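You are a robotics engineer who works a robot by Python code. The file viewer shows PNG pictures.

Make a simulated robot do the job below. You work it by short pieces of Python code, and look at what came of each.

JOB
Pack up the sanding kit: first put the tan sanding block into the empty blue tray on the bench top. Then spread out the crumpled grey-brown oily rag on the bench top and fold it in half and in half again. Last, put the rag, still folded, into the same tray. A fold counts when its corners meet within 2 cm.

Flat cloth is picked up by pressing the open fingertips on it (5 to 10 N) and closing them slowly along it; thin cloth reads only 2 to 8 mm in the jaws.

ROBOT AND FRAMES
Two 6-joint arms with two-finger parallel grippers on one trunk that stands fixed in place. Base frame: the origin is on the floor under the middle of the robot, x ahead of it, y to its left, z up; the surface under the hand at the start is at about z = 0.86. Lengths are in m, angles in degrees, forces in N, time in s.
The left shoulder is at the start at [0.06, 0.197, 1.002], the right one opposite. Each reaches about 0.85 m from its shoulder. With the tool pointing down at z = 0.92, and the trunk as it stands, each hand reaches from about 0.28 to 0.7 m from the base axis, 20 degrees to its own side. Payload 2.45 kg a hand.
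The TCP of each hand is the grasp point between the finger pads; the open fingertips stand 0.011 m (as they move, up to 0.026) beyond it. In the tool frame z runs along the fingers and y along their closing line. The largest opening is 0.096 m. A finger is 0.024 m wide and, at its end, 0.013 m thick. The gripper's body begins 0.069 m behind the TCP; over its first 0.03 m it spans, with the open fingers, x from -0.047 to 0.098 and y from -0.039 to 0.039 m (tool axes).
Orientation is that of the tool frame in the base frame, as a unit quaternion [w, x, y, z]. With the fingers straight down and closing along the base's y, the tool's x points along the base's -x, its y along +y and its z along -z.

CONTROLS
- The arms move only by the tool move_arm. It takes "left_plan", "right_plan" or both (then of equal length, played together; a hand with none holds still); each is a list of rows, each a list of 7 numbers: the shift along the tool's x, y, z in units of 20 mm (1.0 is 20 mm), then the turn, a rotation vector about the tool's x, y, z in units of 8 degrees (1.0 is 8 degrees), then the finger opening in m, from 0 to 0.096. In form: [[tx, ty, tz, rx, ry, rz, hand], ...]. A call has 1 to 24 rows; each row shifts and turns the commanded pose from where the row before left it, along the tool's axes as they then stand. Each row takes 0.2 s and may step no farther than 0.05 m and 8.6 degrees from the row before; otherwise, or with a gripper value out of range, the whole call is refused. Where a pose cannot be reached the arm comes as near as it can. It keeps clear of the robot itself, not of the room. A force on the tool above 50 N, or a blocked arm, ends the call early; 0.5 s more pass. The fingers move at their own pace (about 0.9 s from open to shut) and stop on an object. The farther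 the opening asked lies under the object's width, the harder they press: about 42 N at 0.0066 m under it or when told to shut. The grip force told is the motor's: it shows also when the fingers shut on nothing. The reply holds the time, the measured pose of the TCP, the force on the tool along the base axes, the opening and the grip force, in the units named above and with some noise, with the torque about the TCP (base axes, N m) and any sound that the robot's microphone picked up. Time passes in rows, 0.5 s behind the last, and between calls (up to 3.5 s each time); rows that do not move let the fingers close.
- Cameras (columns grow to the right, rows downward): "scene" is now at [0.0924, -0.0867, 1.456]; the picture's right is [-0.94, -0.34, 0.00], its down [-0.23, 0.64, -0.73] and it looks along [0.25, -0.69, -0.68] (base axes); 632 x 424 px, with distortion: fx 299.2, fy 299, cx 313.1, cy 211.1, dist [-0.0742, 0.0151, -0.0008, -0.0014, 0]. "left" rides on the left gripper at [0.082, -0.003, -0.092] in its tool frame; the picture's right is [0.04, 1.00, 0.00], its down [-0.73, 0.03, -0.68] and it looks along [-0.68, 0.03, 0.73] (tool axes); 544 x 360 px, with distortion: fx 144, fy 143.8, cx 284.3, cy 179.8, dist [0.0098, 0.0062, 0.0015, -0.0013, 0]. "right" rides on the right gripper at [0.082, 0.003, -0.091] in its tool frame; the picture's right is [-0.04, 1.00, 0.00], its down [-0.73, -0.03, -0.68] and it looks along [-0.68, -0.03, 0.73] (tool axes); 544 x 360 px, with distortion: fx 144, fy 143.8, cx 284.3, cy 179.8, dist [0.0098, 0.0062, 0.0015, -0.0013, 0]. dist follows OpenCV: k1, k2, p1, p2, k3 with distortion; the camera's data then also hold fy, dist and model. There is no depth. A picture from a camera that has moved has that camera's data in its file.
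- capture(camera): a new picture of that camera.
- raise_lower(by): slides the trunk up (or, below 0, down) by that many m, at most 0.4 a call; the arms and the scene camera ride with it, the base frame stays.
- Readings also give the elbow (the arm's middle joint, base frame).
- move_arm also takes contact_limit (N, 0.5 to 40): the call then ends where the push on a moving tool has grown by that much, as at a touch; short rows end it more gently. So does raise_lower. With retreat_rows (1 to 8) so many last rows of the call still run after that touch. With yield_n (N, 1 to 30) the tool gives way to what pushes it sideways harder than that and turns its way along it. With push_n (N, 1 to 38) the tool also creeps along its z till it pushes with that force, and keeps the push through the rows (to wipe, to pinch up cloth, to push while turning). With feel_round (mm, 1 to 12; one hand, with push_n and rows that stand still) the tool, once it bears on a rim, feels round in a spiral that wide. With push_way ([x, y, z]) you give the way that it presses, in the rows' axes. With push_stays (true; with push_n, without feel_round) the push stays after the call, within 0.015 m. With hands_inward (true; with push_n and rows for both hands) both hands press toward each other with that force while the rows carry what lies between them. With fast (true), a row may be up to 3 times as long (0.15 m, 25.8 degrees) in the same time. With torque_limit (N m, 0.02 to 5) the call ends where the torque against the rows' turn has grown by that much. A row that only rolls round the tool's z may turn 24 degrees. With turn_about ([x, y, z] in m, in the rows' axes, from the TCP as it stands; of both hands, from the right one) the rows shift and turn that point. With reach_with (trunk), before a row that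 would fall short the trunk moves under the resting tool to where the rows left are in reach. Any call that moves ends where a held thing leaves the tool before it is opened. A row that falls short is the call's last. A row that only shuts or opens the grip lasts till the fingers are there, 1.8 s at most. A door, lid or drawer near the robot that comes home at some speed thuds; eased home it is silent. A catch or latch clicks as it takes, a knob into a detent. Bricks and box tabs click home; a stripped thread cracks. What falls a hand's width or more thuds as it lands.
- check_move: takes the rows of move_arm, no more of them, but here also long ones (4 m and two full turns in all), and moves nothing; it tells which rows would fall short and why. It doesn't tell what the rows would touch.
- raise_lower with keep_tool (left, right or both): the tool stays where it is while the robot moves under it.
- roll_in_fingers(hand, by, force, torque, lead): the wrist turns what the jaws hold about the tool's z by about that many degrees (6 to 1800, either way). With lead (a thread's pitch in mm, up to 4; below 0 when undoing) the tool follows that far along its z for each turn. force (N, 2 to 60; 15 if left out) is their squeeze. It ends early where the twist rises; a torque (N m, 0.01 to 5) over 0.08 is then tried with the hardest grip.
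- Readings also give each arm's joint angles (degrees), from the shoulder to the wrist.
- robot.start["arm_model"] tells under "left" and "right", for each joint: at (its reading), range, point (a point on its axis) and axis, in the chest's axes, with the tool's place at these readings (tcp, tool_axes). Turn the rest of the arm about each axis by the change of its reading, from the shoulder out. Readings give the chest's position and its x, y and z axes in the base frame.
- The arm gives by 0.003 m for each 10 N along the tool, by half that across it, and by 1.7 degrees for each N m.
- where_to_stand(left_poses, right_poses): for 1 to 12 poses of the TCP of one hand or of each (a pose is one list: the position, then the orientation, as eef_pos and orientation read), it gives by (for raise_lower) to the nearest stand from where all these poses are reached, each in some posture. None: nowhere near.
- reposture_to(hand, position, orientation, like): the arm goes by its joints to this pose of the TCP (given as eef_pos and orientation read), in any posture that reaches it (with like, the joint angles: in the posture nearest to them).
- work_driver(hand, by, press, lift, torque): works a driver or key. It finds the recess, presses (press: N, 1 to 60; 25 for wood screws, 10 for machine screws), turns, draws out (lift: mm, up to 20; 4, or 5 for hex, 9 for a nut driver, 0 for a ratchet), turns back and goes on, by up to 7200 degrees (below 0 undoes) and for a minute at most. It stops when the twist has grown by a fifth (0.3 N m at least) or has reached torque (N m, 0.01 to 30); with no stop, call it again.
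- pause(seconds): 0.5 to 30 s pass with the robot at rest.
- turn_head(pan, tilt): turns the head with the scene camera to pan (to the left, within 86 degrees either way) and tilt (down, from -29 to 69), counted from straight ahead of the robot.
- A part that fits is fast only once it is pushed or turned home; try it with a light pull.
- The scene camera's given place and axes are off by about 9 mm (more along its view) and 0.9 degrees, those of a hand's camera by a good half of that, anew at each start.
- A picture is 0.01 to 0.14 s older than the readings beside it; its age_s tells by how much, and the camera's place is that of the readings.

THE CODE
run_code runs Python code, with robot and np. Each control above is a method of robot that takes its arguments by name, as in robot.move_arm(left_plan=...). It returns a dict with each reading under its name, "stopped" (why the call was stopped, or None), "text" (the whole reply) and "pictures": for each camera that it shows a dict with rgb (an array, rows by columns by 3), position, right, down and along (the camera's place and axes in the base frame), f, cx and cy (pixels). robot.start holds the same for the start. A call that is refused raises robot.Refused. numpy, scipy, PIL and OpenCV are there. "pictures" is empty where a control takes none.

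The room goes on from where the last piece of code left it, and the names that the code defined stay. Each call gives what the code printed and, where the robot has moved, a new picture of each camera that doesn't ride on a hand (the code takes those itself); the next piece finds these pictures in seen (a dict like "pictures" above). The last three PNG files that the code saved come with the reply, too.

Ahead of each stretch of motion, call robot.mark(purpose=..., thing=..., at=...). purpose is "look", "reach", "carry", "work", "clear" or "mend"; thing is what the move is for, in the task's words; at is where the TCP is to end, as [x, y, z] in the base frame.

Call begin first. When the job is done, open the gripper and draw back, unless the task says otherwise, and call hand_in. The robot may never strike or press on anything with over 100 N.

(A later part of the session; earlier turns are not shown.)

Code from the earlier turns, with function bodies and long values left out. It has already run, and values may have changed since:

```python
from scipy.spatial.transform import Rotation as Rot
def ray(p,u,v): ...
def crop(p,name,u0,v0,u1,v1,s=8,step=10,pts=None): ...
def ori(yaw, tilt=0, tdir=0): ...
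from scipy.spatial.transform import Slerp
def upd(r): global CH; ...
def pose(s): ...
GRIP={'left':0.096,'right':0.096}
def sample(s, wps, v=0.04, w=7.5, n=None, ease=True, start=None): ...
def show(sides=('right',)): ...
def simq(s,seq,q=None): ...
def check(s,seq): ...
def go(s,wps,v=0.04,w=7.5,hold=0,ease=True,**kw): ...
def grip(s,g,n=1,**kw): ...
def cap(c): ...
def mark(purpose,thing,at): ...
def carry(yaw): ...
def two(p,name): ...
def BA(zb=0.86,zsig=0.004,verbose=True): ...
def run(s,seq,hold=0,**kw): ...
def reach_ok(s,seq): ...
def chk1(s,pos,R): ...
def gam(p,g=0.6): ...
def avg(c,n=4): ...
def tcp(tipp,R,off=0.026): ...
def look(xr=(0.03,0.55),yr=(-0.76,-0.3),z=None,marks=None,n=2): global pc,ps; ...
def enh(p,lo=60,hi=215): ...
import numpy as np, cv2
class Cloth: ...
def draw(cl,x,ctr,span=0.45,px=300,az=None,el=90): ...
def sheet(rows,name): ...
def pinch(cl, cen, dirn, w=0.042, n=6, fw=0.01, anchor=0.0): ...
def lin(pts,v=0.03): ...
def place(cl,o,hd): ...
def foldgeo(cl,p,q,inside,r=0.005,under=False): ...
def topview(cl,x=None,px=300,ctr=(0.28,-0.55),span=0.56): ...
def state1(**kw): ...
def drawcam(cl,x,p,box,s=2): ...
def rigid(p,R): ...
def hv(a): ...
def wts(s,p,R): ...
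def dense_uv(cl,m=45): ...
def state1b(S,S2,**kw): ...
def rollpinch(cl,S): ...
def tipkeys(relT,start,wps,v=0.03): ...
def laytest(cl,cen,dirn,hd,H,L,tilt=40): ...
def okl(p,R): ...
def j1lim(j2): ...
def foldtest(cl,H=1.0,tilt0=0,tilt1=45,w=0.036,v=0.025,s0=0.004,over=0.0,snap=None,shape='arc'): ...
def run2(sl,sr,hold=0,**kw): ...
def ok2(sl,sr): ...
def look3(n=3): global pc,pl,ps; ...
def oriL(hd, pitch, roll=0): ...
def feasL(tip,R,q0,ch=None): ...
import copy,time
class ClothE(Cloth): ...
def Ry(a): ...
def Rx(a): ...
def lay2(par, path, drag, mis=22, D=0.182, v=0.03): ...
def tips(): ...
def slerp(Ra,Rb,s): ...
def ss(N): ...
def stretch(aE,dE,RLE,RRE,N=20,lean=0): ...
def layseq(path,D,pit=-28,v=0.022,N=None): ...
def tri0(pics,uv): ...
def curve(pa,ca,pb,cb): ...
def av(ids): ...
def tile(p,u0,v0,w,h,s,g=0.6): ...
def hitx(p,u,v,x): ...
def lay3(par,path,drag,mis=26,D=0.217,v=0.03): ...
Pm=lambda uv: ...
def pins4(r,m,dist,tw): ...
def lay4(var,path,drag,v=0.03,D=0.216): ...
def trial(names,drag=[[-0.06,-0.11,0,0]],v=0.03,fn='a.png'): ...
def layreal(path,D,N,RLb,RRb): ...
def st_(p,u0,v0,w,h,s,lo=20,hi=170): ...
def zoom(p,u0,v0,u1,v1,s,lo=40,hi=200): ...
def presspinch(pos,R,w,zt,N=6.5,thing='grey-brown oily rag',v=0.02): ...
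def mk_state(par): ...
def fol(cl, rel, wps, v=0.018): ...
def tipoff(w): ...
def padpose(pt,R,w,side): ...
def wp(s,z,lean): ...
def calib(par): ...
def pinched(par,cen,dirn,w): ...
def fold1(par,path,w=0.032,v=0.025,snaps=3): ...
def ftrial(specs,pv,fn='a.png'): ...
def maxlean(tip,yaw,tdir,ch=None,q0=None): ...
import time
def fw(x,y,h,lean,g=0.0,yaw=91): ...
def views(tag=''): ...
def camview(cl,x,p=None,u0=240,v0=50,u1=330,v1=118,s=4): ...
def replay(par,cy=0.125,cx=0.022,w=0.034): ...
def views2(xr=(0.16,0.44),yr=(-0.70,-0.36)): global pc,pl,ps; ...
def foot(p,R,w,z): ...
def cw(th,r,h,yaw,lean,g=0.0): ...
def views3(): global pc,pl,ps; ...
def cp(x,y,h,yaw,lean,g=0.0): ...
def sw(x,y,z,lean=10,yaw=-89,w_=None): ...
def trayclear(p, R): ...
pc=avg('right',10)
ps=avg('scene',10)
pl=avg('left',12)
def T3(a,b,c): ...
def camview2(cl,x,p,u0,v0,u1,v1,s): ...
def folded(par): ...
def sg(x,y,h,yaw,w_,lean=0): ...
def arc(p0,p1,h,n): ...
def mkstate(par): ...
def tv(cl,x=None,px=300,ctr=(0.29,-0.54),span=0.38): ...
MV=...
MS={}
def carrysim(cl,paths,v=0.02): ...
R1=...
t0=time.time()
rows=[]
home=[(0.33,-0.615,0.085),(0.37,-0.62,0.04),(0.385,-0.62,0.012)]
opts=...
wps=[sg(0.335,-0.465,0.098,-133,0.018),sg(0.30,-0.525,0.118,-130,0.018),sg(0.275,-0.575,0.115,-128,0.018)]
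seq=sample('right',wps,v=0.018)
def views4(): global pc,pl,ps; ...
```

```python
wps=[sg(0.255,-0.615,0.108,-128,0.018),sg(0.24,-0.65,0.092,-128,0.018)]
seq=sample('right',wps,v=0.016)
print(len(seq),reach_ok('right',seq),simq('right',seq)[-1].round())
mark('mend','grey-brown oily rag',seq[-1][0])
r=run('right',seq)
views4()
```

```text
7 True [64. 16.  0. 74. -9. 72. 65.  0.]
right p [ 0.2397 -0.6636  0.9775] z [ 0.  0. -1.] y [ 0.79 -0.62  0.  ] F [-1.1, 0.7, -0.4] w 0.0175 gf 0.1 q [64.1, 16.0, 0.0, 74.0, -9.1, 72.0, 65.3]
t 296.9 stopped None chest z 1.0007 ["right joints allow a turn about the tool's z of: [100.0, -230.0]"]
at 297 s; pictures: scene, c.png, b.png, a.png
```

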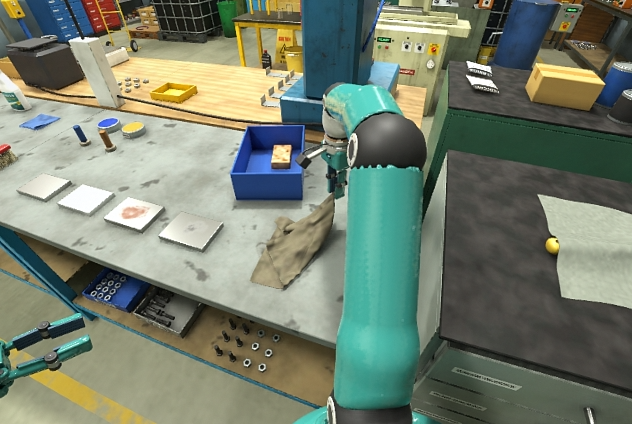

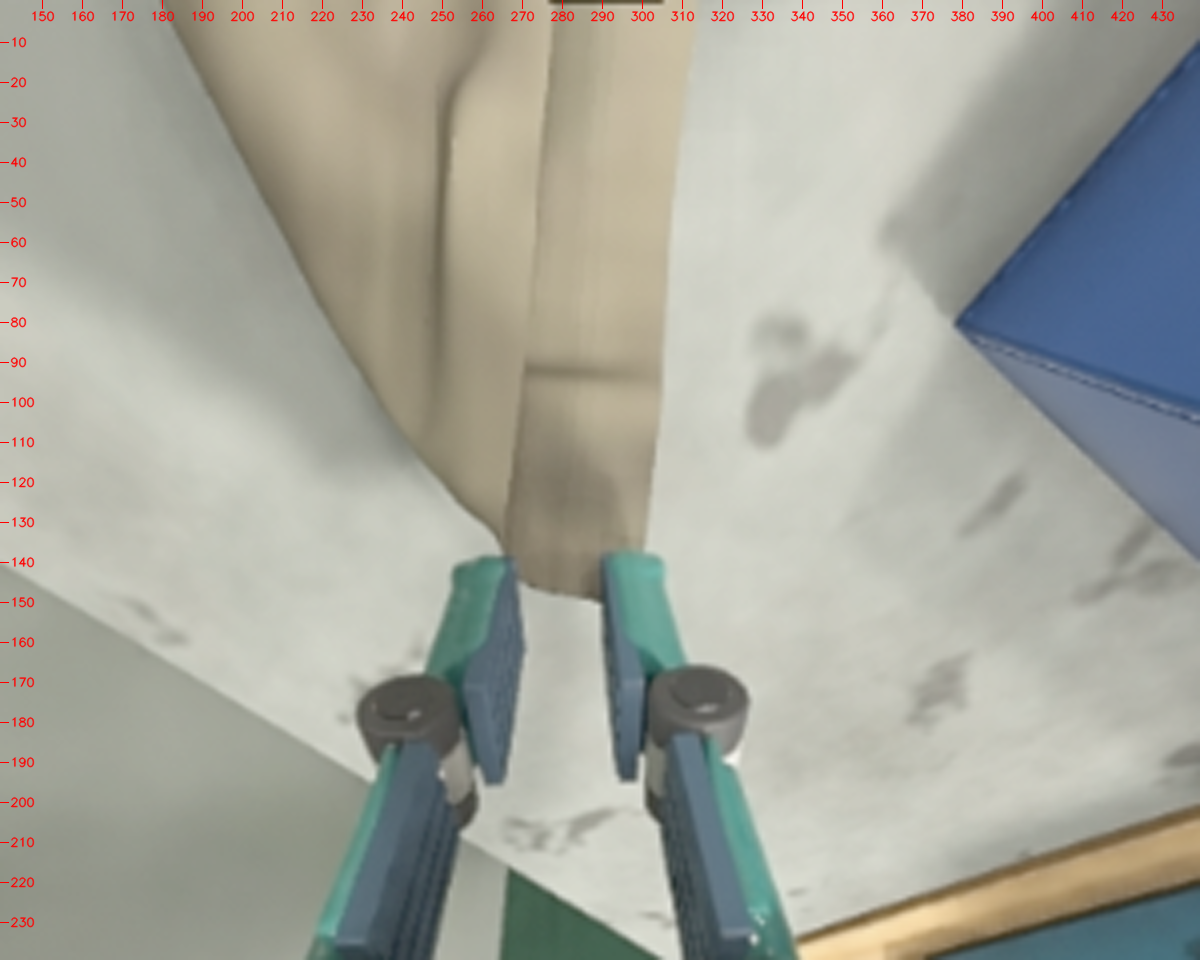

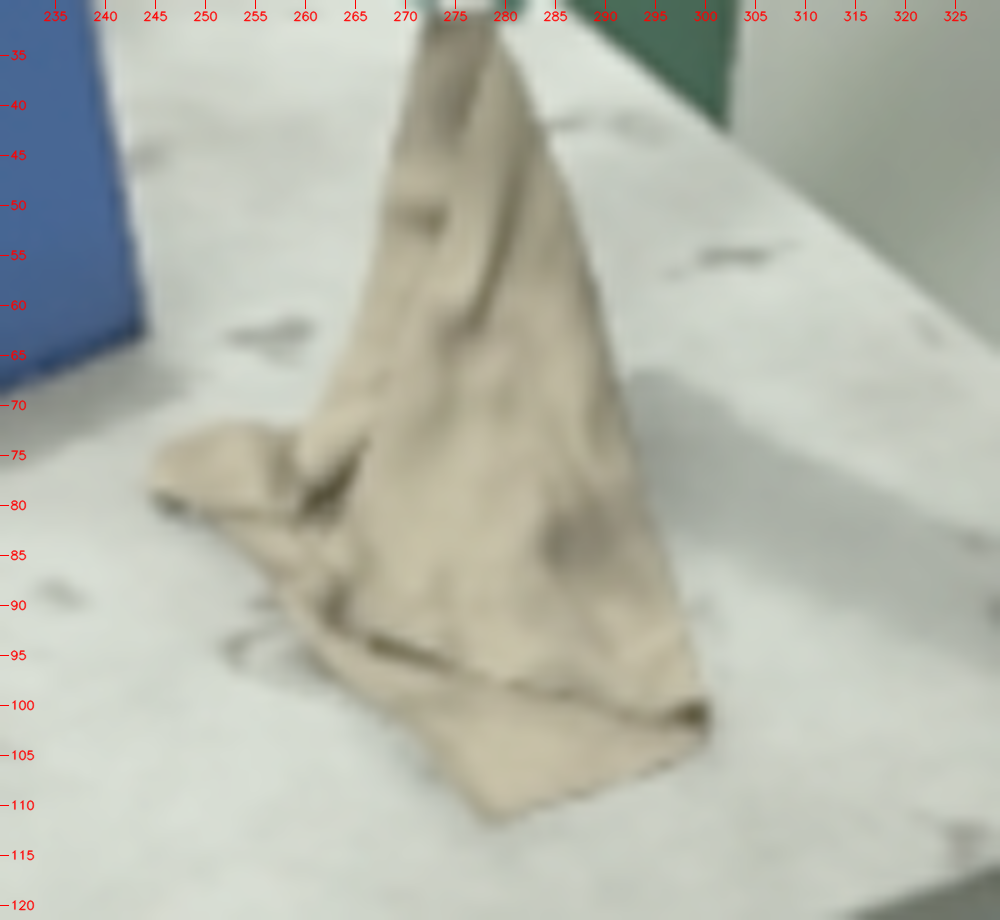

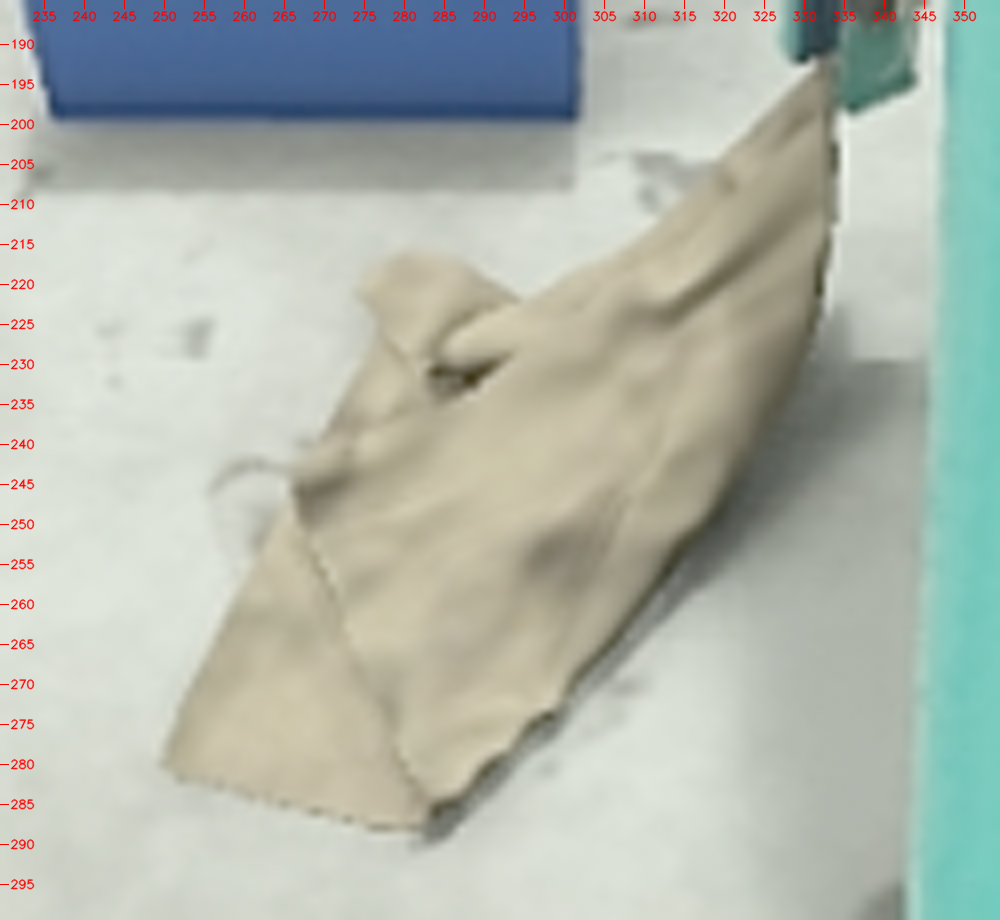

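```python
wps=[sg(0.205,-0.658,0.066,-125,0.018,3),sg(0.172,-0.652,0.034,-122,0.018,7),sg(0.157,-0.642,0.014,-120,0.018,10)]
seq=sample('right',wps,v=0.018)
print(len(seq),reach_ok('right',seq),simq('right',seq)[-1].round())
mark('mend','grey-brown oily rag',seq[-1][0])
r=run('right',seq)
views4()
```

```text
8 True [ 72.  20.   0.  83. -14.  66.  54.   0.]
right p [ 0.1629 -0.6598  0.898 ] z [-0.14  0.09 -0.99] y [ 0.85 -0.5  -0.17] F [0.0, -0.2, 0.0] w 0.0175 gf 0.0 q [72.0, 20.1, 0.0, 82.5, -13.7, 66.1, 53.9]
t 298.9 stopped None chest z 1.0007 ["right joints allow a turn about the tool's z of: [110.0, -220.0]"]
at 299 s; pictures: scene, c.png, b.png, a.png
```

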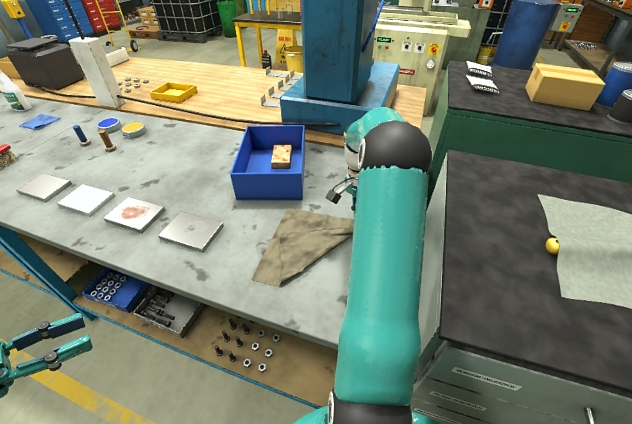

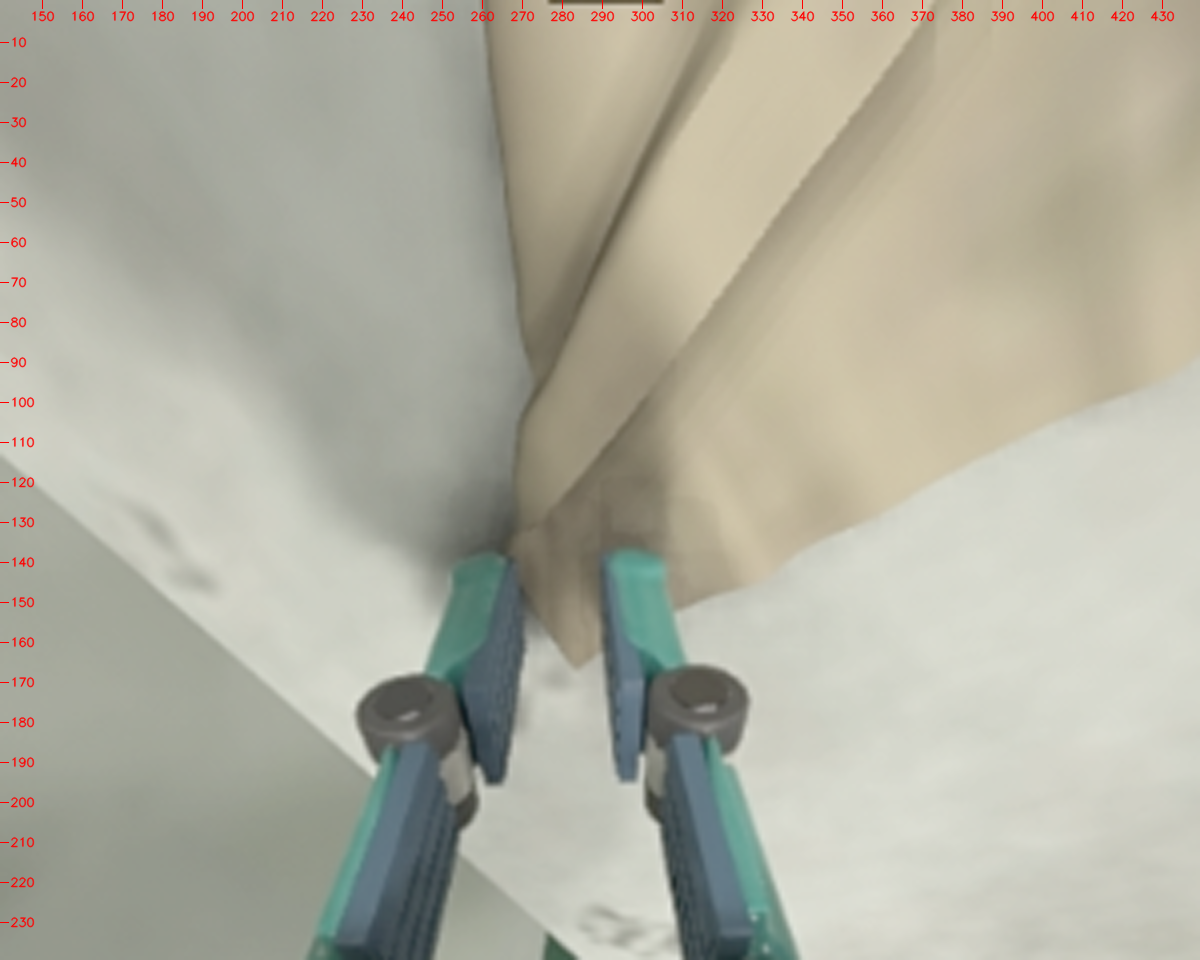

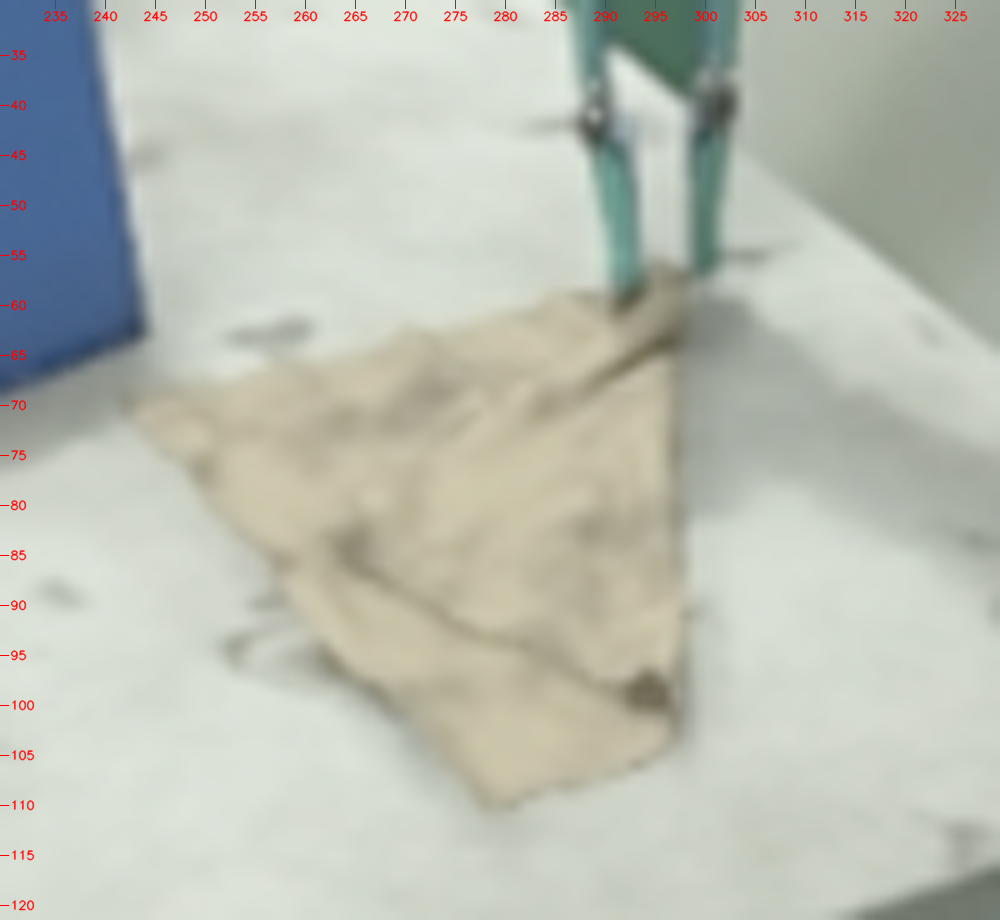

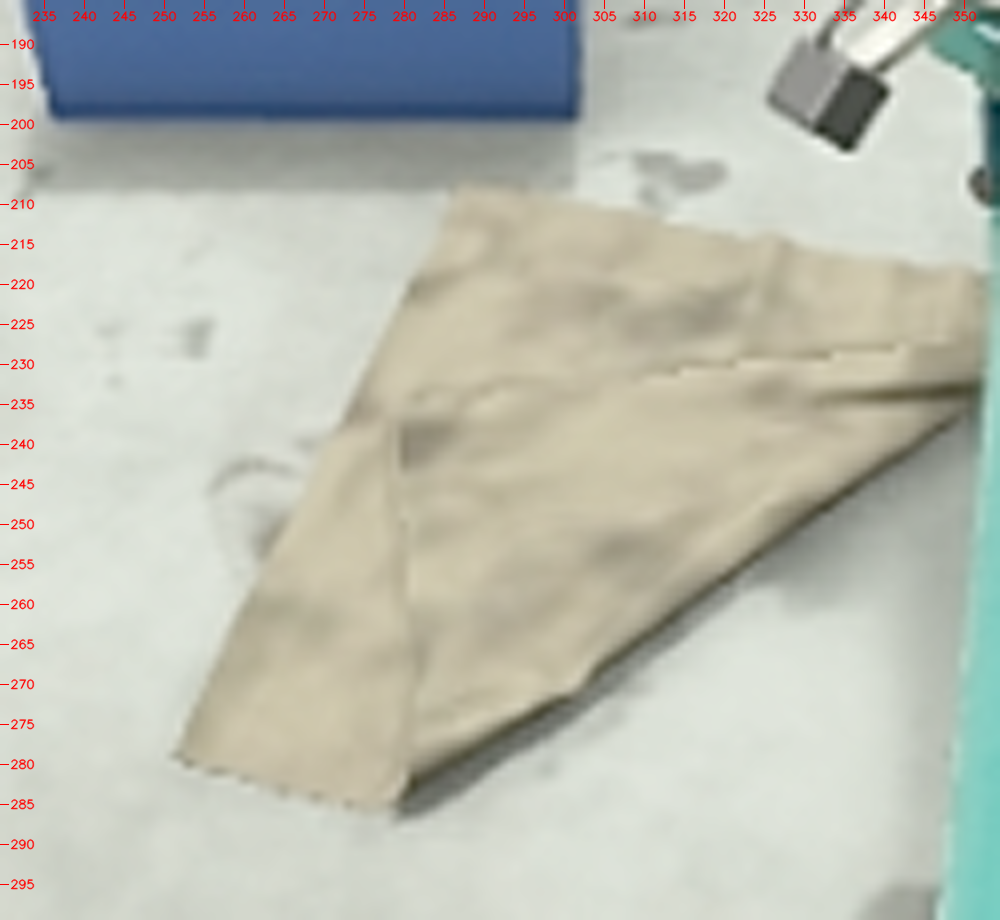

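```python
p,R=pose('right'); R=ori(-120,10,-210)
pt=p+R[:,1]*0.00875+R[:,2]*tipoff(0.018); print(pt)
pt1=np.array([pt[0]-0.001,pt[1]+0.004,0.8672])
mark('mend','grey-brown oily rag',padpose(pt1,R,0.045,1))
r=go('right',[(padpose(pt1,R,0.018,1),R,0.018)],v=0.01)
r=upd(robot.move_arm(right_plan=[[0,0,0,0,0,0,0.018]]*4,push_n=5)); show()
p,R=pose('right'); pt=p+R[:,1]*0.009+R[:,2]*tipoff(0.018); print(pt)
seq=[(padpose(pt-[0,0,0.0005],R,w_,1),R,w_) for w_ in (0.024,0.030,0.036,0.042)]
r=run('right',seq,hold=2,push_n=5)
pc=avg('right',4); crop(gam(pc,0.6),'c.png',210,80,350,200,s=8,step=10)
pl=avg('left',6); crop(gam(pl,0.6),'b.png',230,30,330,122,s=10,step=5)
```

```text
[ 0.16653383 -0.66189799  0.87140737]
right p [ 0.1607 -0.6566  0.8952] z [-0.15  0.08 -0.98] y [ 0.86 -0.49 -0.17] F [0.6, 0.6, 0.8] w 0.0175 gf 0.0 q [71.8, 19.6, 0.0, 84.4, -14.6, 64.9, 54.4]
t 299.5 stopped None chest z 1.0007 ["right joints allow a turn about the tool's z of: [110.0, -220.0]"]
right p [ 0.1597 -0.6562  0.8901] z [-0.15  0.08 -0.99] y [ 0.86 -0.49 -0.17] F [-0.3, 0.3, 5.2] w 0.0171 gf 0.0 q [71.9, 19.9, 0.0, 85.0, -14.6, 63.9, 54.5]
t 300.5 stopped None chest z 1.0008 ["right joints allow a turn about the tool's z of: [110.0, -220.0]"]
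[ 0.16352591 -0.65855754  0.86347265]
right p [ 0.1495 -0.6494  0.8876] z [-0.15  0.09 -0.98] y [ 0.86 -0.49 -0.18] F [0.6, 0.3, 3.1] w 0.0415 gf 0.0 q [73.2, 18.7, 0.0, 87.4, -14.4, 62.6, 53.5]
t 302.0 stopped None chest z 1.0007 ["right joints allow a turn about the tool's z of: [110.0, -220.0]"]
at 302 s; pictures: scene, c.png, b.png
```

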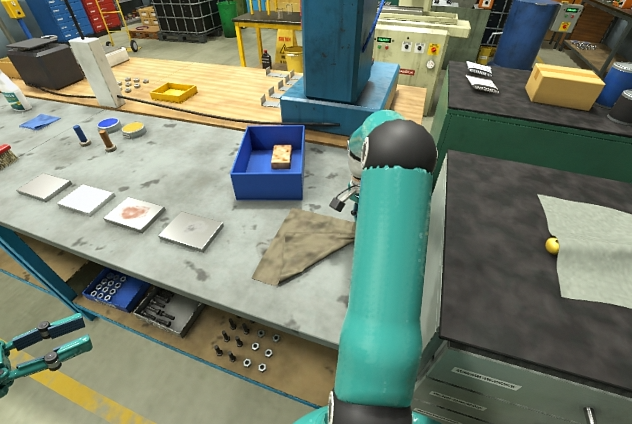

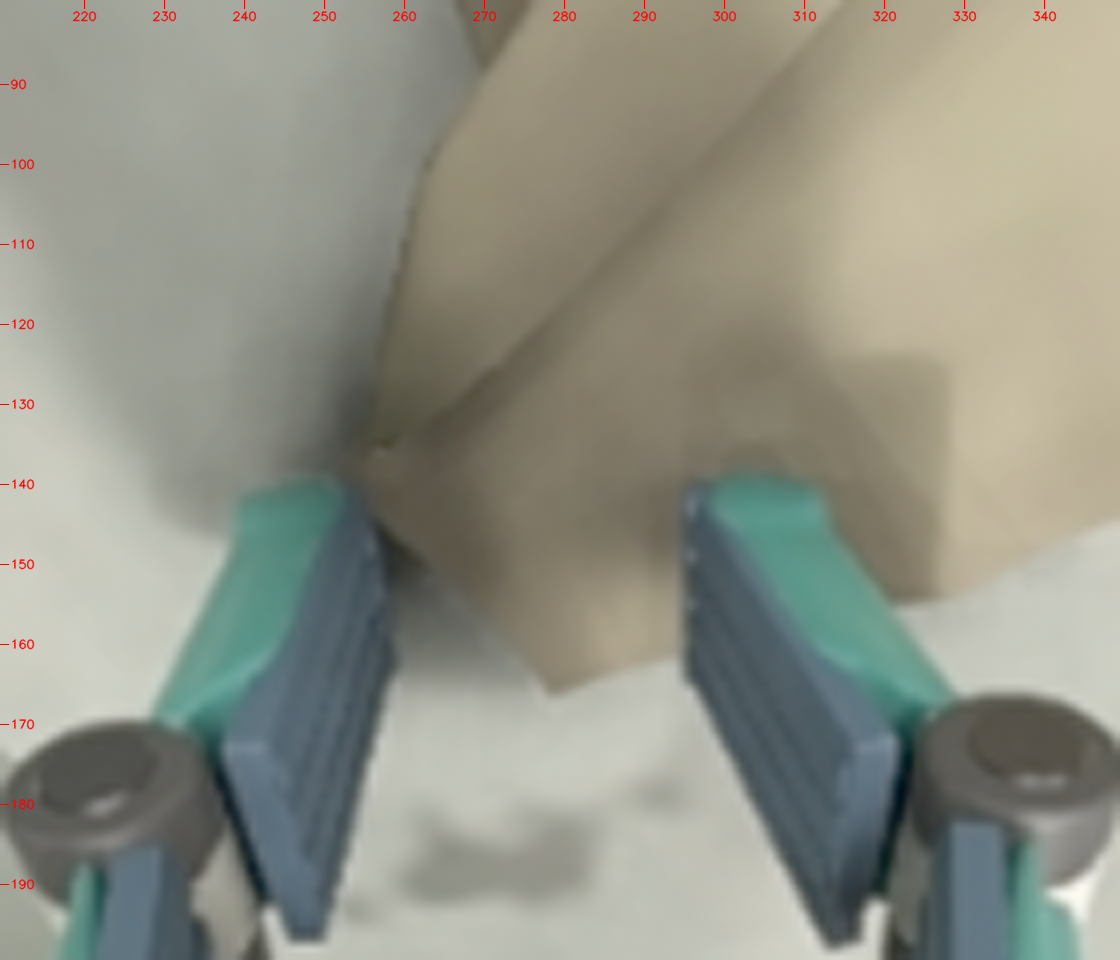

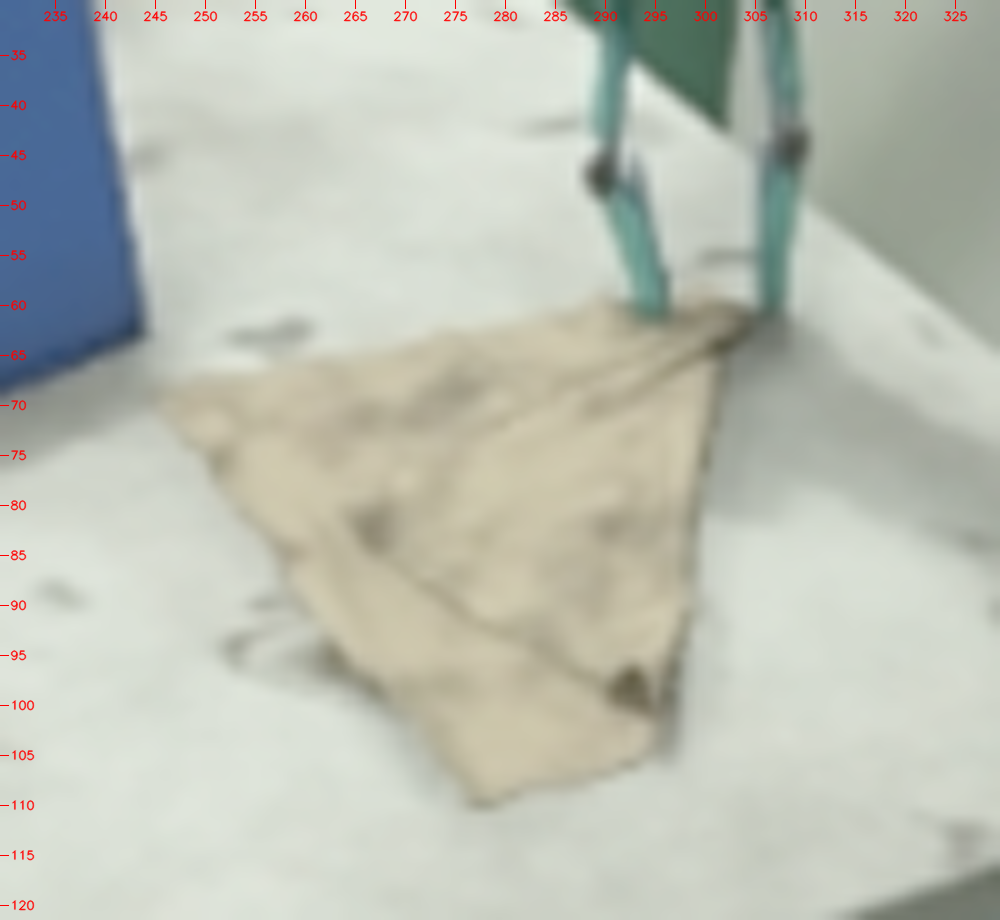

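```python
p,R=pose('right'); pt=p+R[:,1]*0.021+R[:,2]*tipoff(0.042); print(pt)
R2=ori(-120,5,-210)
seq=[(padpose(pt,slerp(R,R2,f) if False else Slerp([0,1],Rot.from_matrix([R,R2]))(f).as_matrix(),w_,1),Slerp([0,1],Rot.from_matrix([R,R2]))(f).as_matrix(),w_) for f,w_ in ((0.3,0.042),(0.6,0.042),(1,0.046),(1,0.050),(1,0.054),(1,0.058),(1,0.062),(1,0.066))]
r=run('right',seq,hold=2,push_n=8)
pc=avg('right',4); crop(gam(pc,0.6),'c.png',200,80,360,210,s=7,step=10)
pl=avg('left',6); crop(gam(pl,0.6),'b.png',230,30,330,122,s=10,step=5)
```

```text
[ 0.16381508 -0.65757533  0.86047653]
right p [ 0.1355 -0.6415  0.8778] z [-0.07  0.04 -1.  ] y [ 0.86 -0.5  -0.08] F [0.2, -0.9, 7.4] w 0.0673 gf 1.9 q [76.9, 15.3, 0.0, 95.2, -10.0, 53.3, 49.0]
t 304.4 stopped None chest z 1.0008 ["right joints allow a turn about the tool's z of: [120.0, -220.0]"]
at 304 s; pictures: scene, c.png, b.png
```

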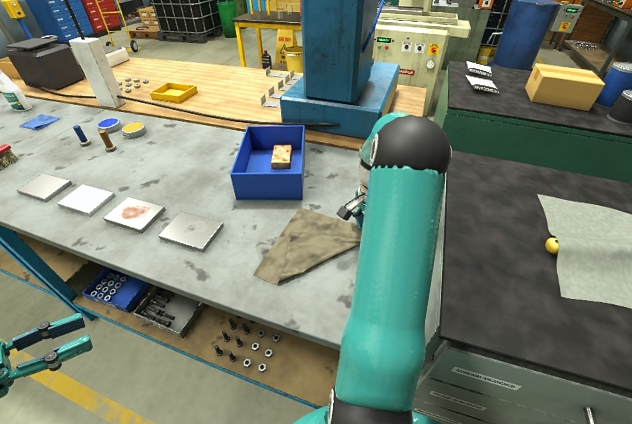

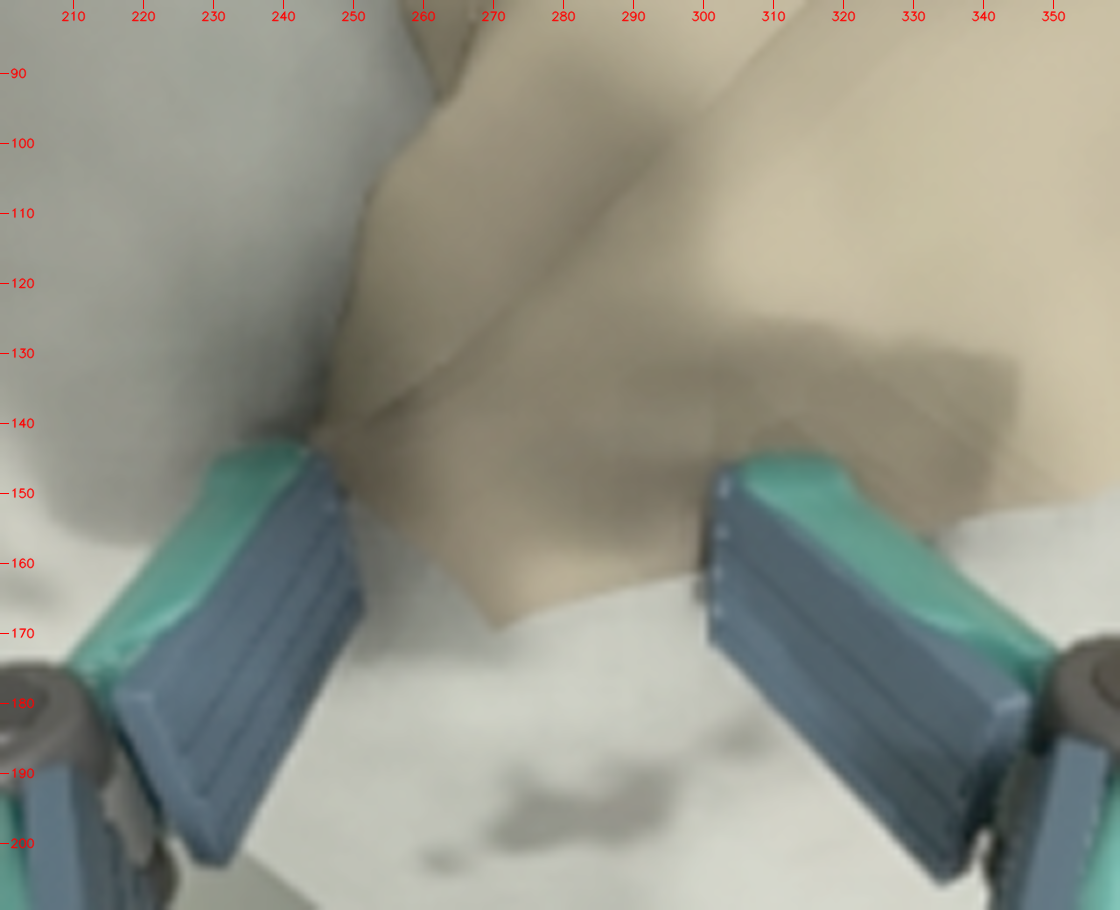

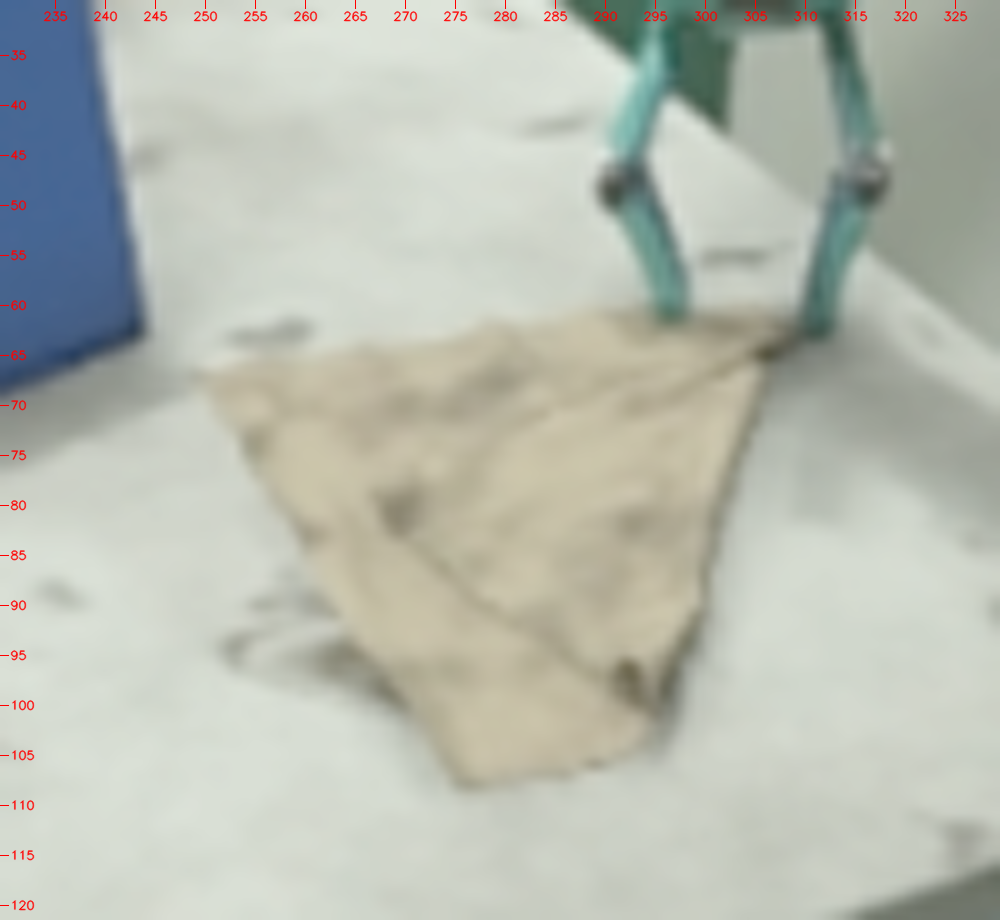

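```python
p,R=pose('right')
sn=p-R[:,1]*0.025+R[:,0]*0.012; print(sn)
s0=[(p+[0,0,0.003],R,0.056),(p+[0,0,0.007],R,0.050)]
GRIP['right']=0.05
s1=sample('right',[sg(sn[0],sn[1],0.014,-112,0.034,8),sg(sn[0]+0.002,sn[1],0.017,-100,0.010,13),sg(sn[0]+0.002,sn[1],0.0105,-98,0.008,14)],v=0.009,w=4,start=s0[-1][:2])
seq=s0+s1; print(len(seq),reach_ok('right',seq))
mark('mend','grey-brown oily rag',seq[-1][0])
r=run('right',seq,hold=1)
pc=avg('right',4); crop(gam(pc,0.6),'c.png',220,80,350,200,s=8,step=10)
pl=avg('left',6); crop(gam(pl,0.6),'b.png',230,30,330,122,s=10,step=5)
```

```text
[ 0.12006375 -0.61854712  0.87977166]
10 True
right p [ 0.1312 -0.631   0.8919] z [-0.24  0.04 -0.97] y [ 0.96 -0.13 -0.24] F [-0.5, -0.2, -0.5] w 0.0089 gf 0.1 q [72.0, 14.6, 0.0, 95.3, -21.8, 59.2, 37.5]
t 306.9 stopped None chest z 1.0007 ["right joints allow a turn about the tool's z of: [130.0, -210.0]"]
at 307 s; pictures: scene, c.png, b.png
```

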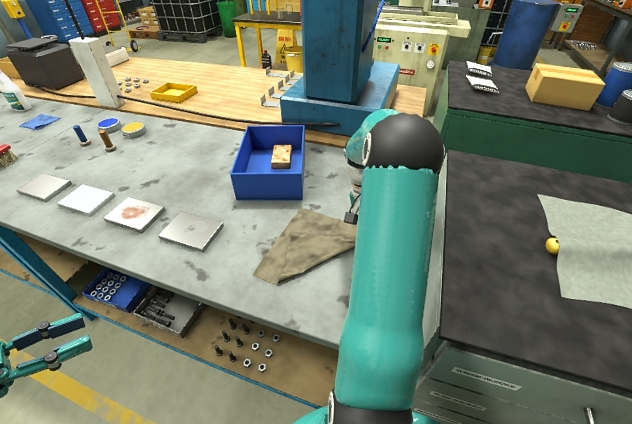

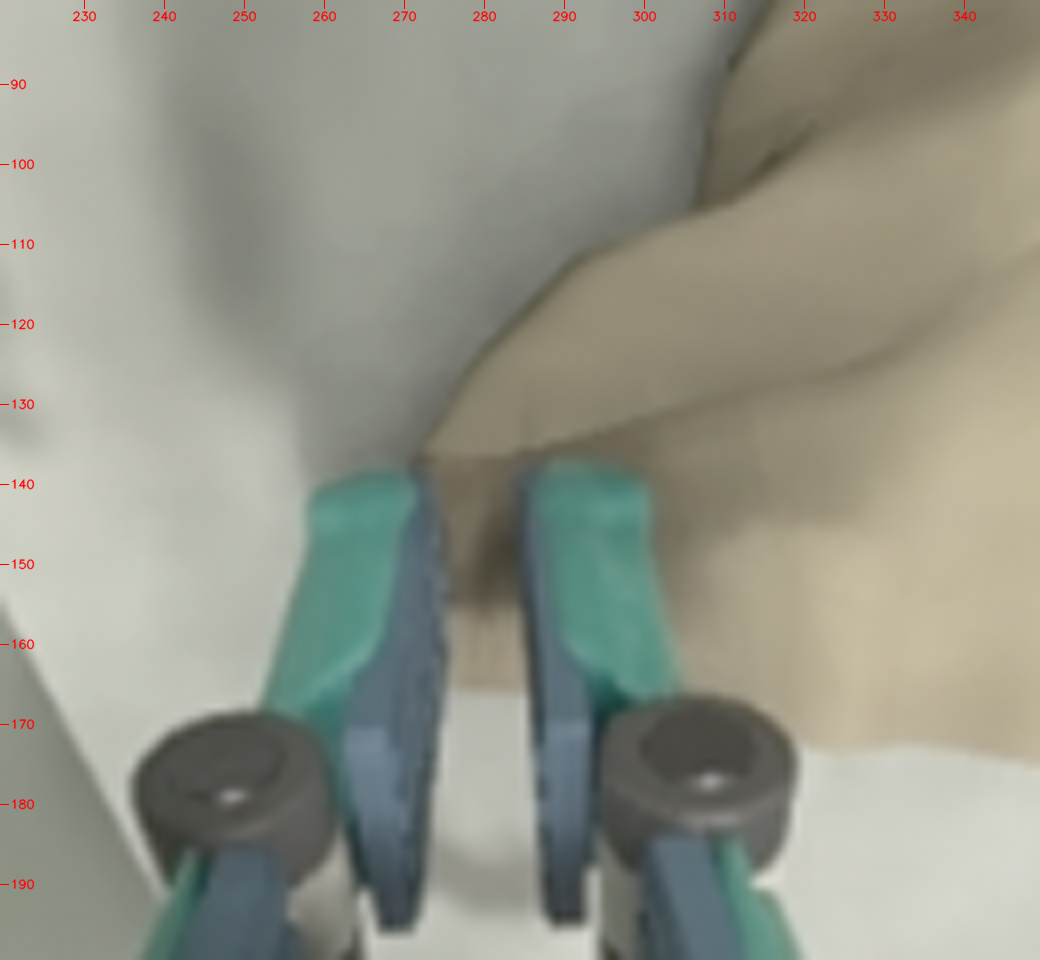

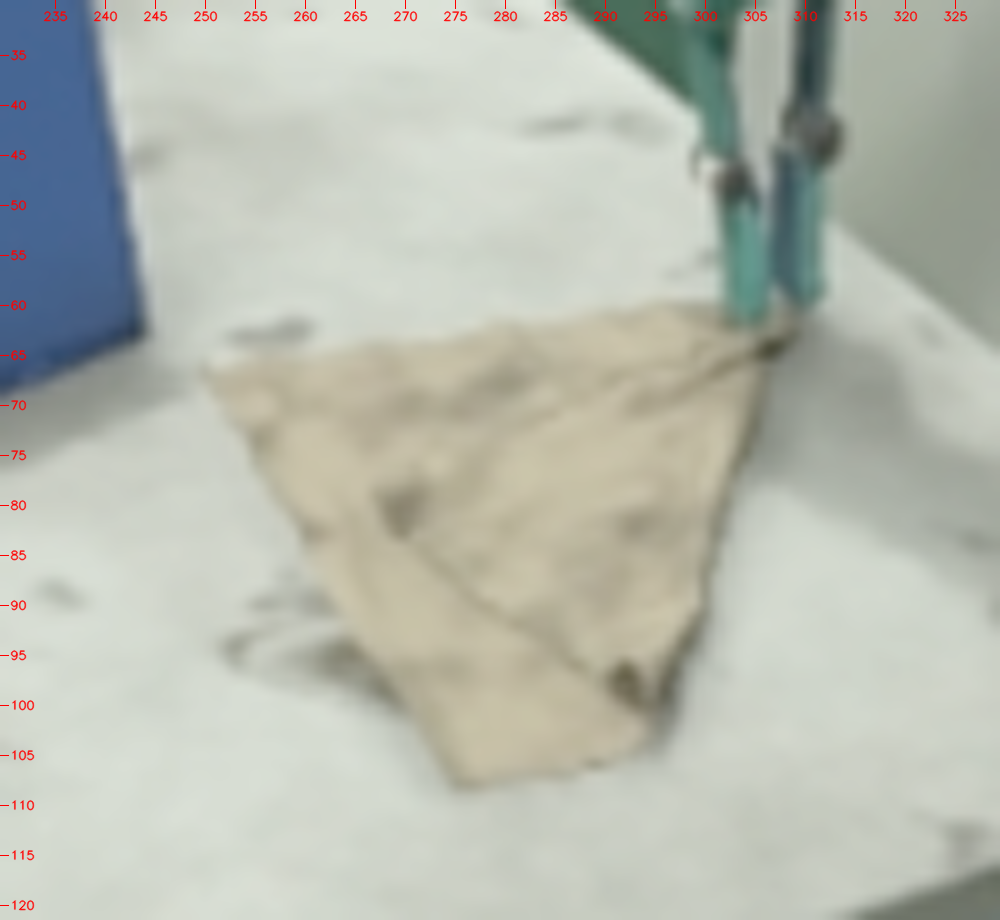

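```python
r=upd(robot.move_arm(right_plan=[[0,0,0,0,0,0,0.008]]*4,push_n=15)); show()
ws_=np.linspace(0.008,0.058,11)[1:]
rows=[[0,0,0.0011/0.02,0,0,0,float(w_)] for w_ in ws_]+[[0,0,0,0,0,0,0.058]]*2
r=upd(robot.move_arm(right_plan=rows,push_n=15)); GRIP['right']=0.058; show()
pc=avg('right',4); crop(gam(pc,0.6),'c.png',200,80,360,210,s=7,step=10)
pl=avg('left',6); crop(gam(pl,0.6),'b.png',230,30,330,122,s=10,step=5)
```

```text
right p [ 0.1292 -0.6317  0.8847] z [-0.24  0.04 -0.97] y [ 0.96 -0.13 -0.25] F [-1.1, 0.9, 9.1] w 0.0085 gf 1.5 q [72.3, 15.3, 0.0, 95.6, -22.2, 58.4, 37.9]
t 308.9 stopped None chest z 1.0006 ["right joints allow a turn about the tool's z of: [130.0, -210.0]"]
right p [ 0.1228 -0.6309  0.8707] z [-0.25  0.03 -0.97] y [ 0.96 -0.14 -0.25] F [-2.9, -0.1, 11.6] w 0.0598 gf 4.5 q [73.0, 16.3, 0.0, 97.1, -23.0, 55.8, 38.8]
t 312.0 stopped None chest z 1.0005 ["right joints allow a turn about the tool's z of: [130.0, -210.0]"]
at 312 s; pictures: scene, c.png, b.png
```

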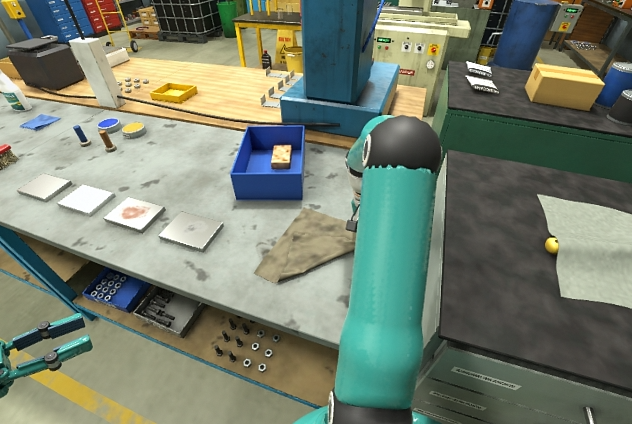

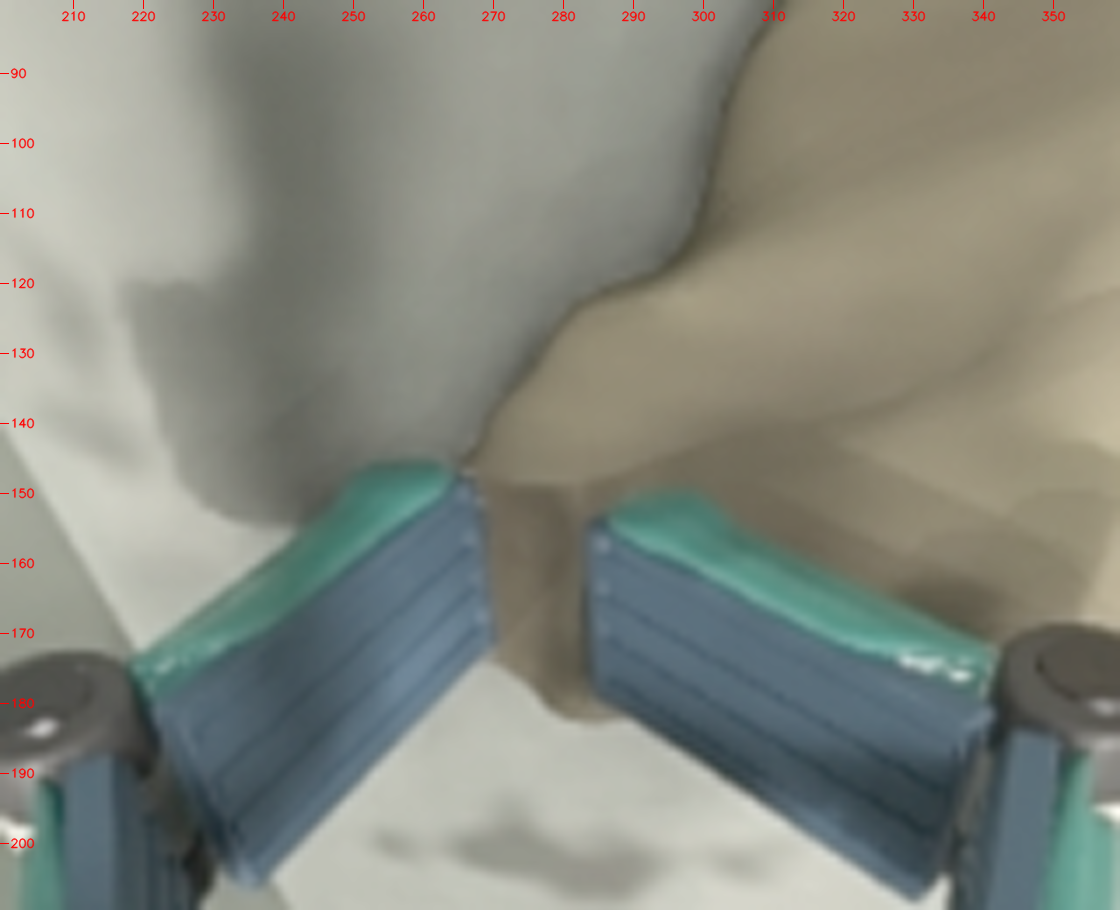

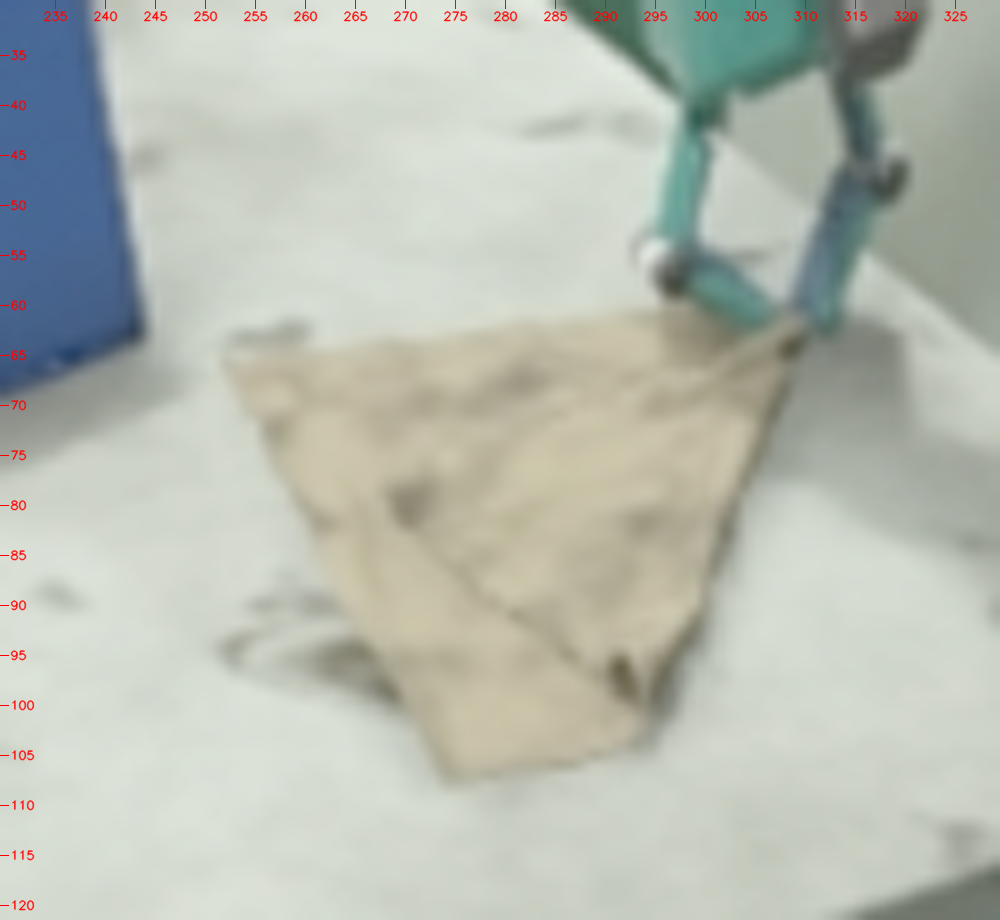

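```python
p,R=pose('right')
def intool(u,v,xt=0.012):
    d=R.T@ray(pc,u,v); o=R.T@(np.array(pc['position'])-p); return (o+d*(xt-o[0])/d[0]).round(4)
for nm,uv in [('free pad tip',(283.5,154)),('free pad root',(341,181)),('free heel',(298,150)),('free hinge',(357,175)),('snag pad tip',(267.5,147.5)),('snag pad root',(222,180)),('snag heel',(252,146)),('snag hinge',(204,179))]:
    X=intool(*uv); print(nm,X,(p+R@X).round(4))
```

```text
Traceback (most recent call last):
  File "code209", line 5, in <module>
    X=intool(*uv); print(nm,X,(p+R@X).round(4))
  File "code209", line 3, in intool
    d=R.T@ray(pc,u,v); o=R.T@(np.array(pc['position'])-p); return (o+d*(xt-o[0])/d[0]).round(4)
          ~~~^^^^^^^^
  File "code2", line 7, in ray
    n=cv2.undistortPoints(np.array([[[u,v]]],float),K(p),np.array(p['dist'],float))[0,0]
                                                    ~^^^
TypeError: 'numpy.ndarray' object is not callable
at 312 s; pictures: none, as the robot has not moved
```

```python
def K(p): return np.array([[p['f'],0,p['cx']],[0,p.get('fy',p['f']),p['cy']],[0,0,1]],float)
for nm,uv in [('free pad tip',(283.5,154)),('free pad root',(341,181)),('free heel',(298,150)),('free hinge',(357,175)),('snag pad tip',(267.5,147.5)),('snag pad root',(222,180)),('snag heel',(252,146)),('snag hinge',(204,179))]:
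    X=intool(*uv); print(nm,X,(p+R@X).round(4))
```

```text
free pad tip [0.012  0.0021 0.002 ] [ 0.126  -0.6192  0.8682]
free pad root [ 0.012   0.0335 -0.0274] [ 0.1634 -0.6244  0.8889]
free heel [0.012  0.0126 0.0067] [ 0.1349 -0.6205  0.8611]
free hinge [ 0.012   0.0439 -0.0229] [ 0.1722 -0.6257  0.8819]
snag pad tip [ 0.012  -0.01    0.0119] [ 0.1119 -0.6173  0.8616]
snag pad root [ 0.012  -0.0336 -0.0233] [ 0.098  -0.6152  0.9016]
snag heel [ 0.012  -0.0222  0.0151] [ 0.0995 -0.6155  0.8616]
snag hinge [ 0.012  -0.0446 -0.0218] [ 0.0871 -0.6137  0.9029]
at 312 s; pictures: none, as the robot has not moved
```

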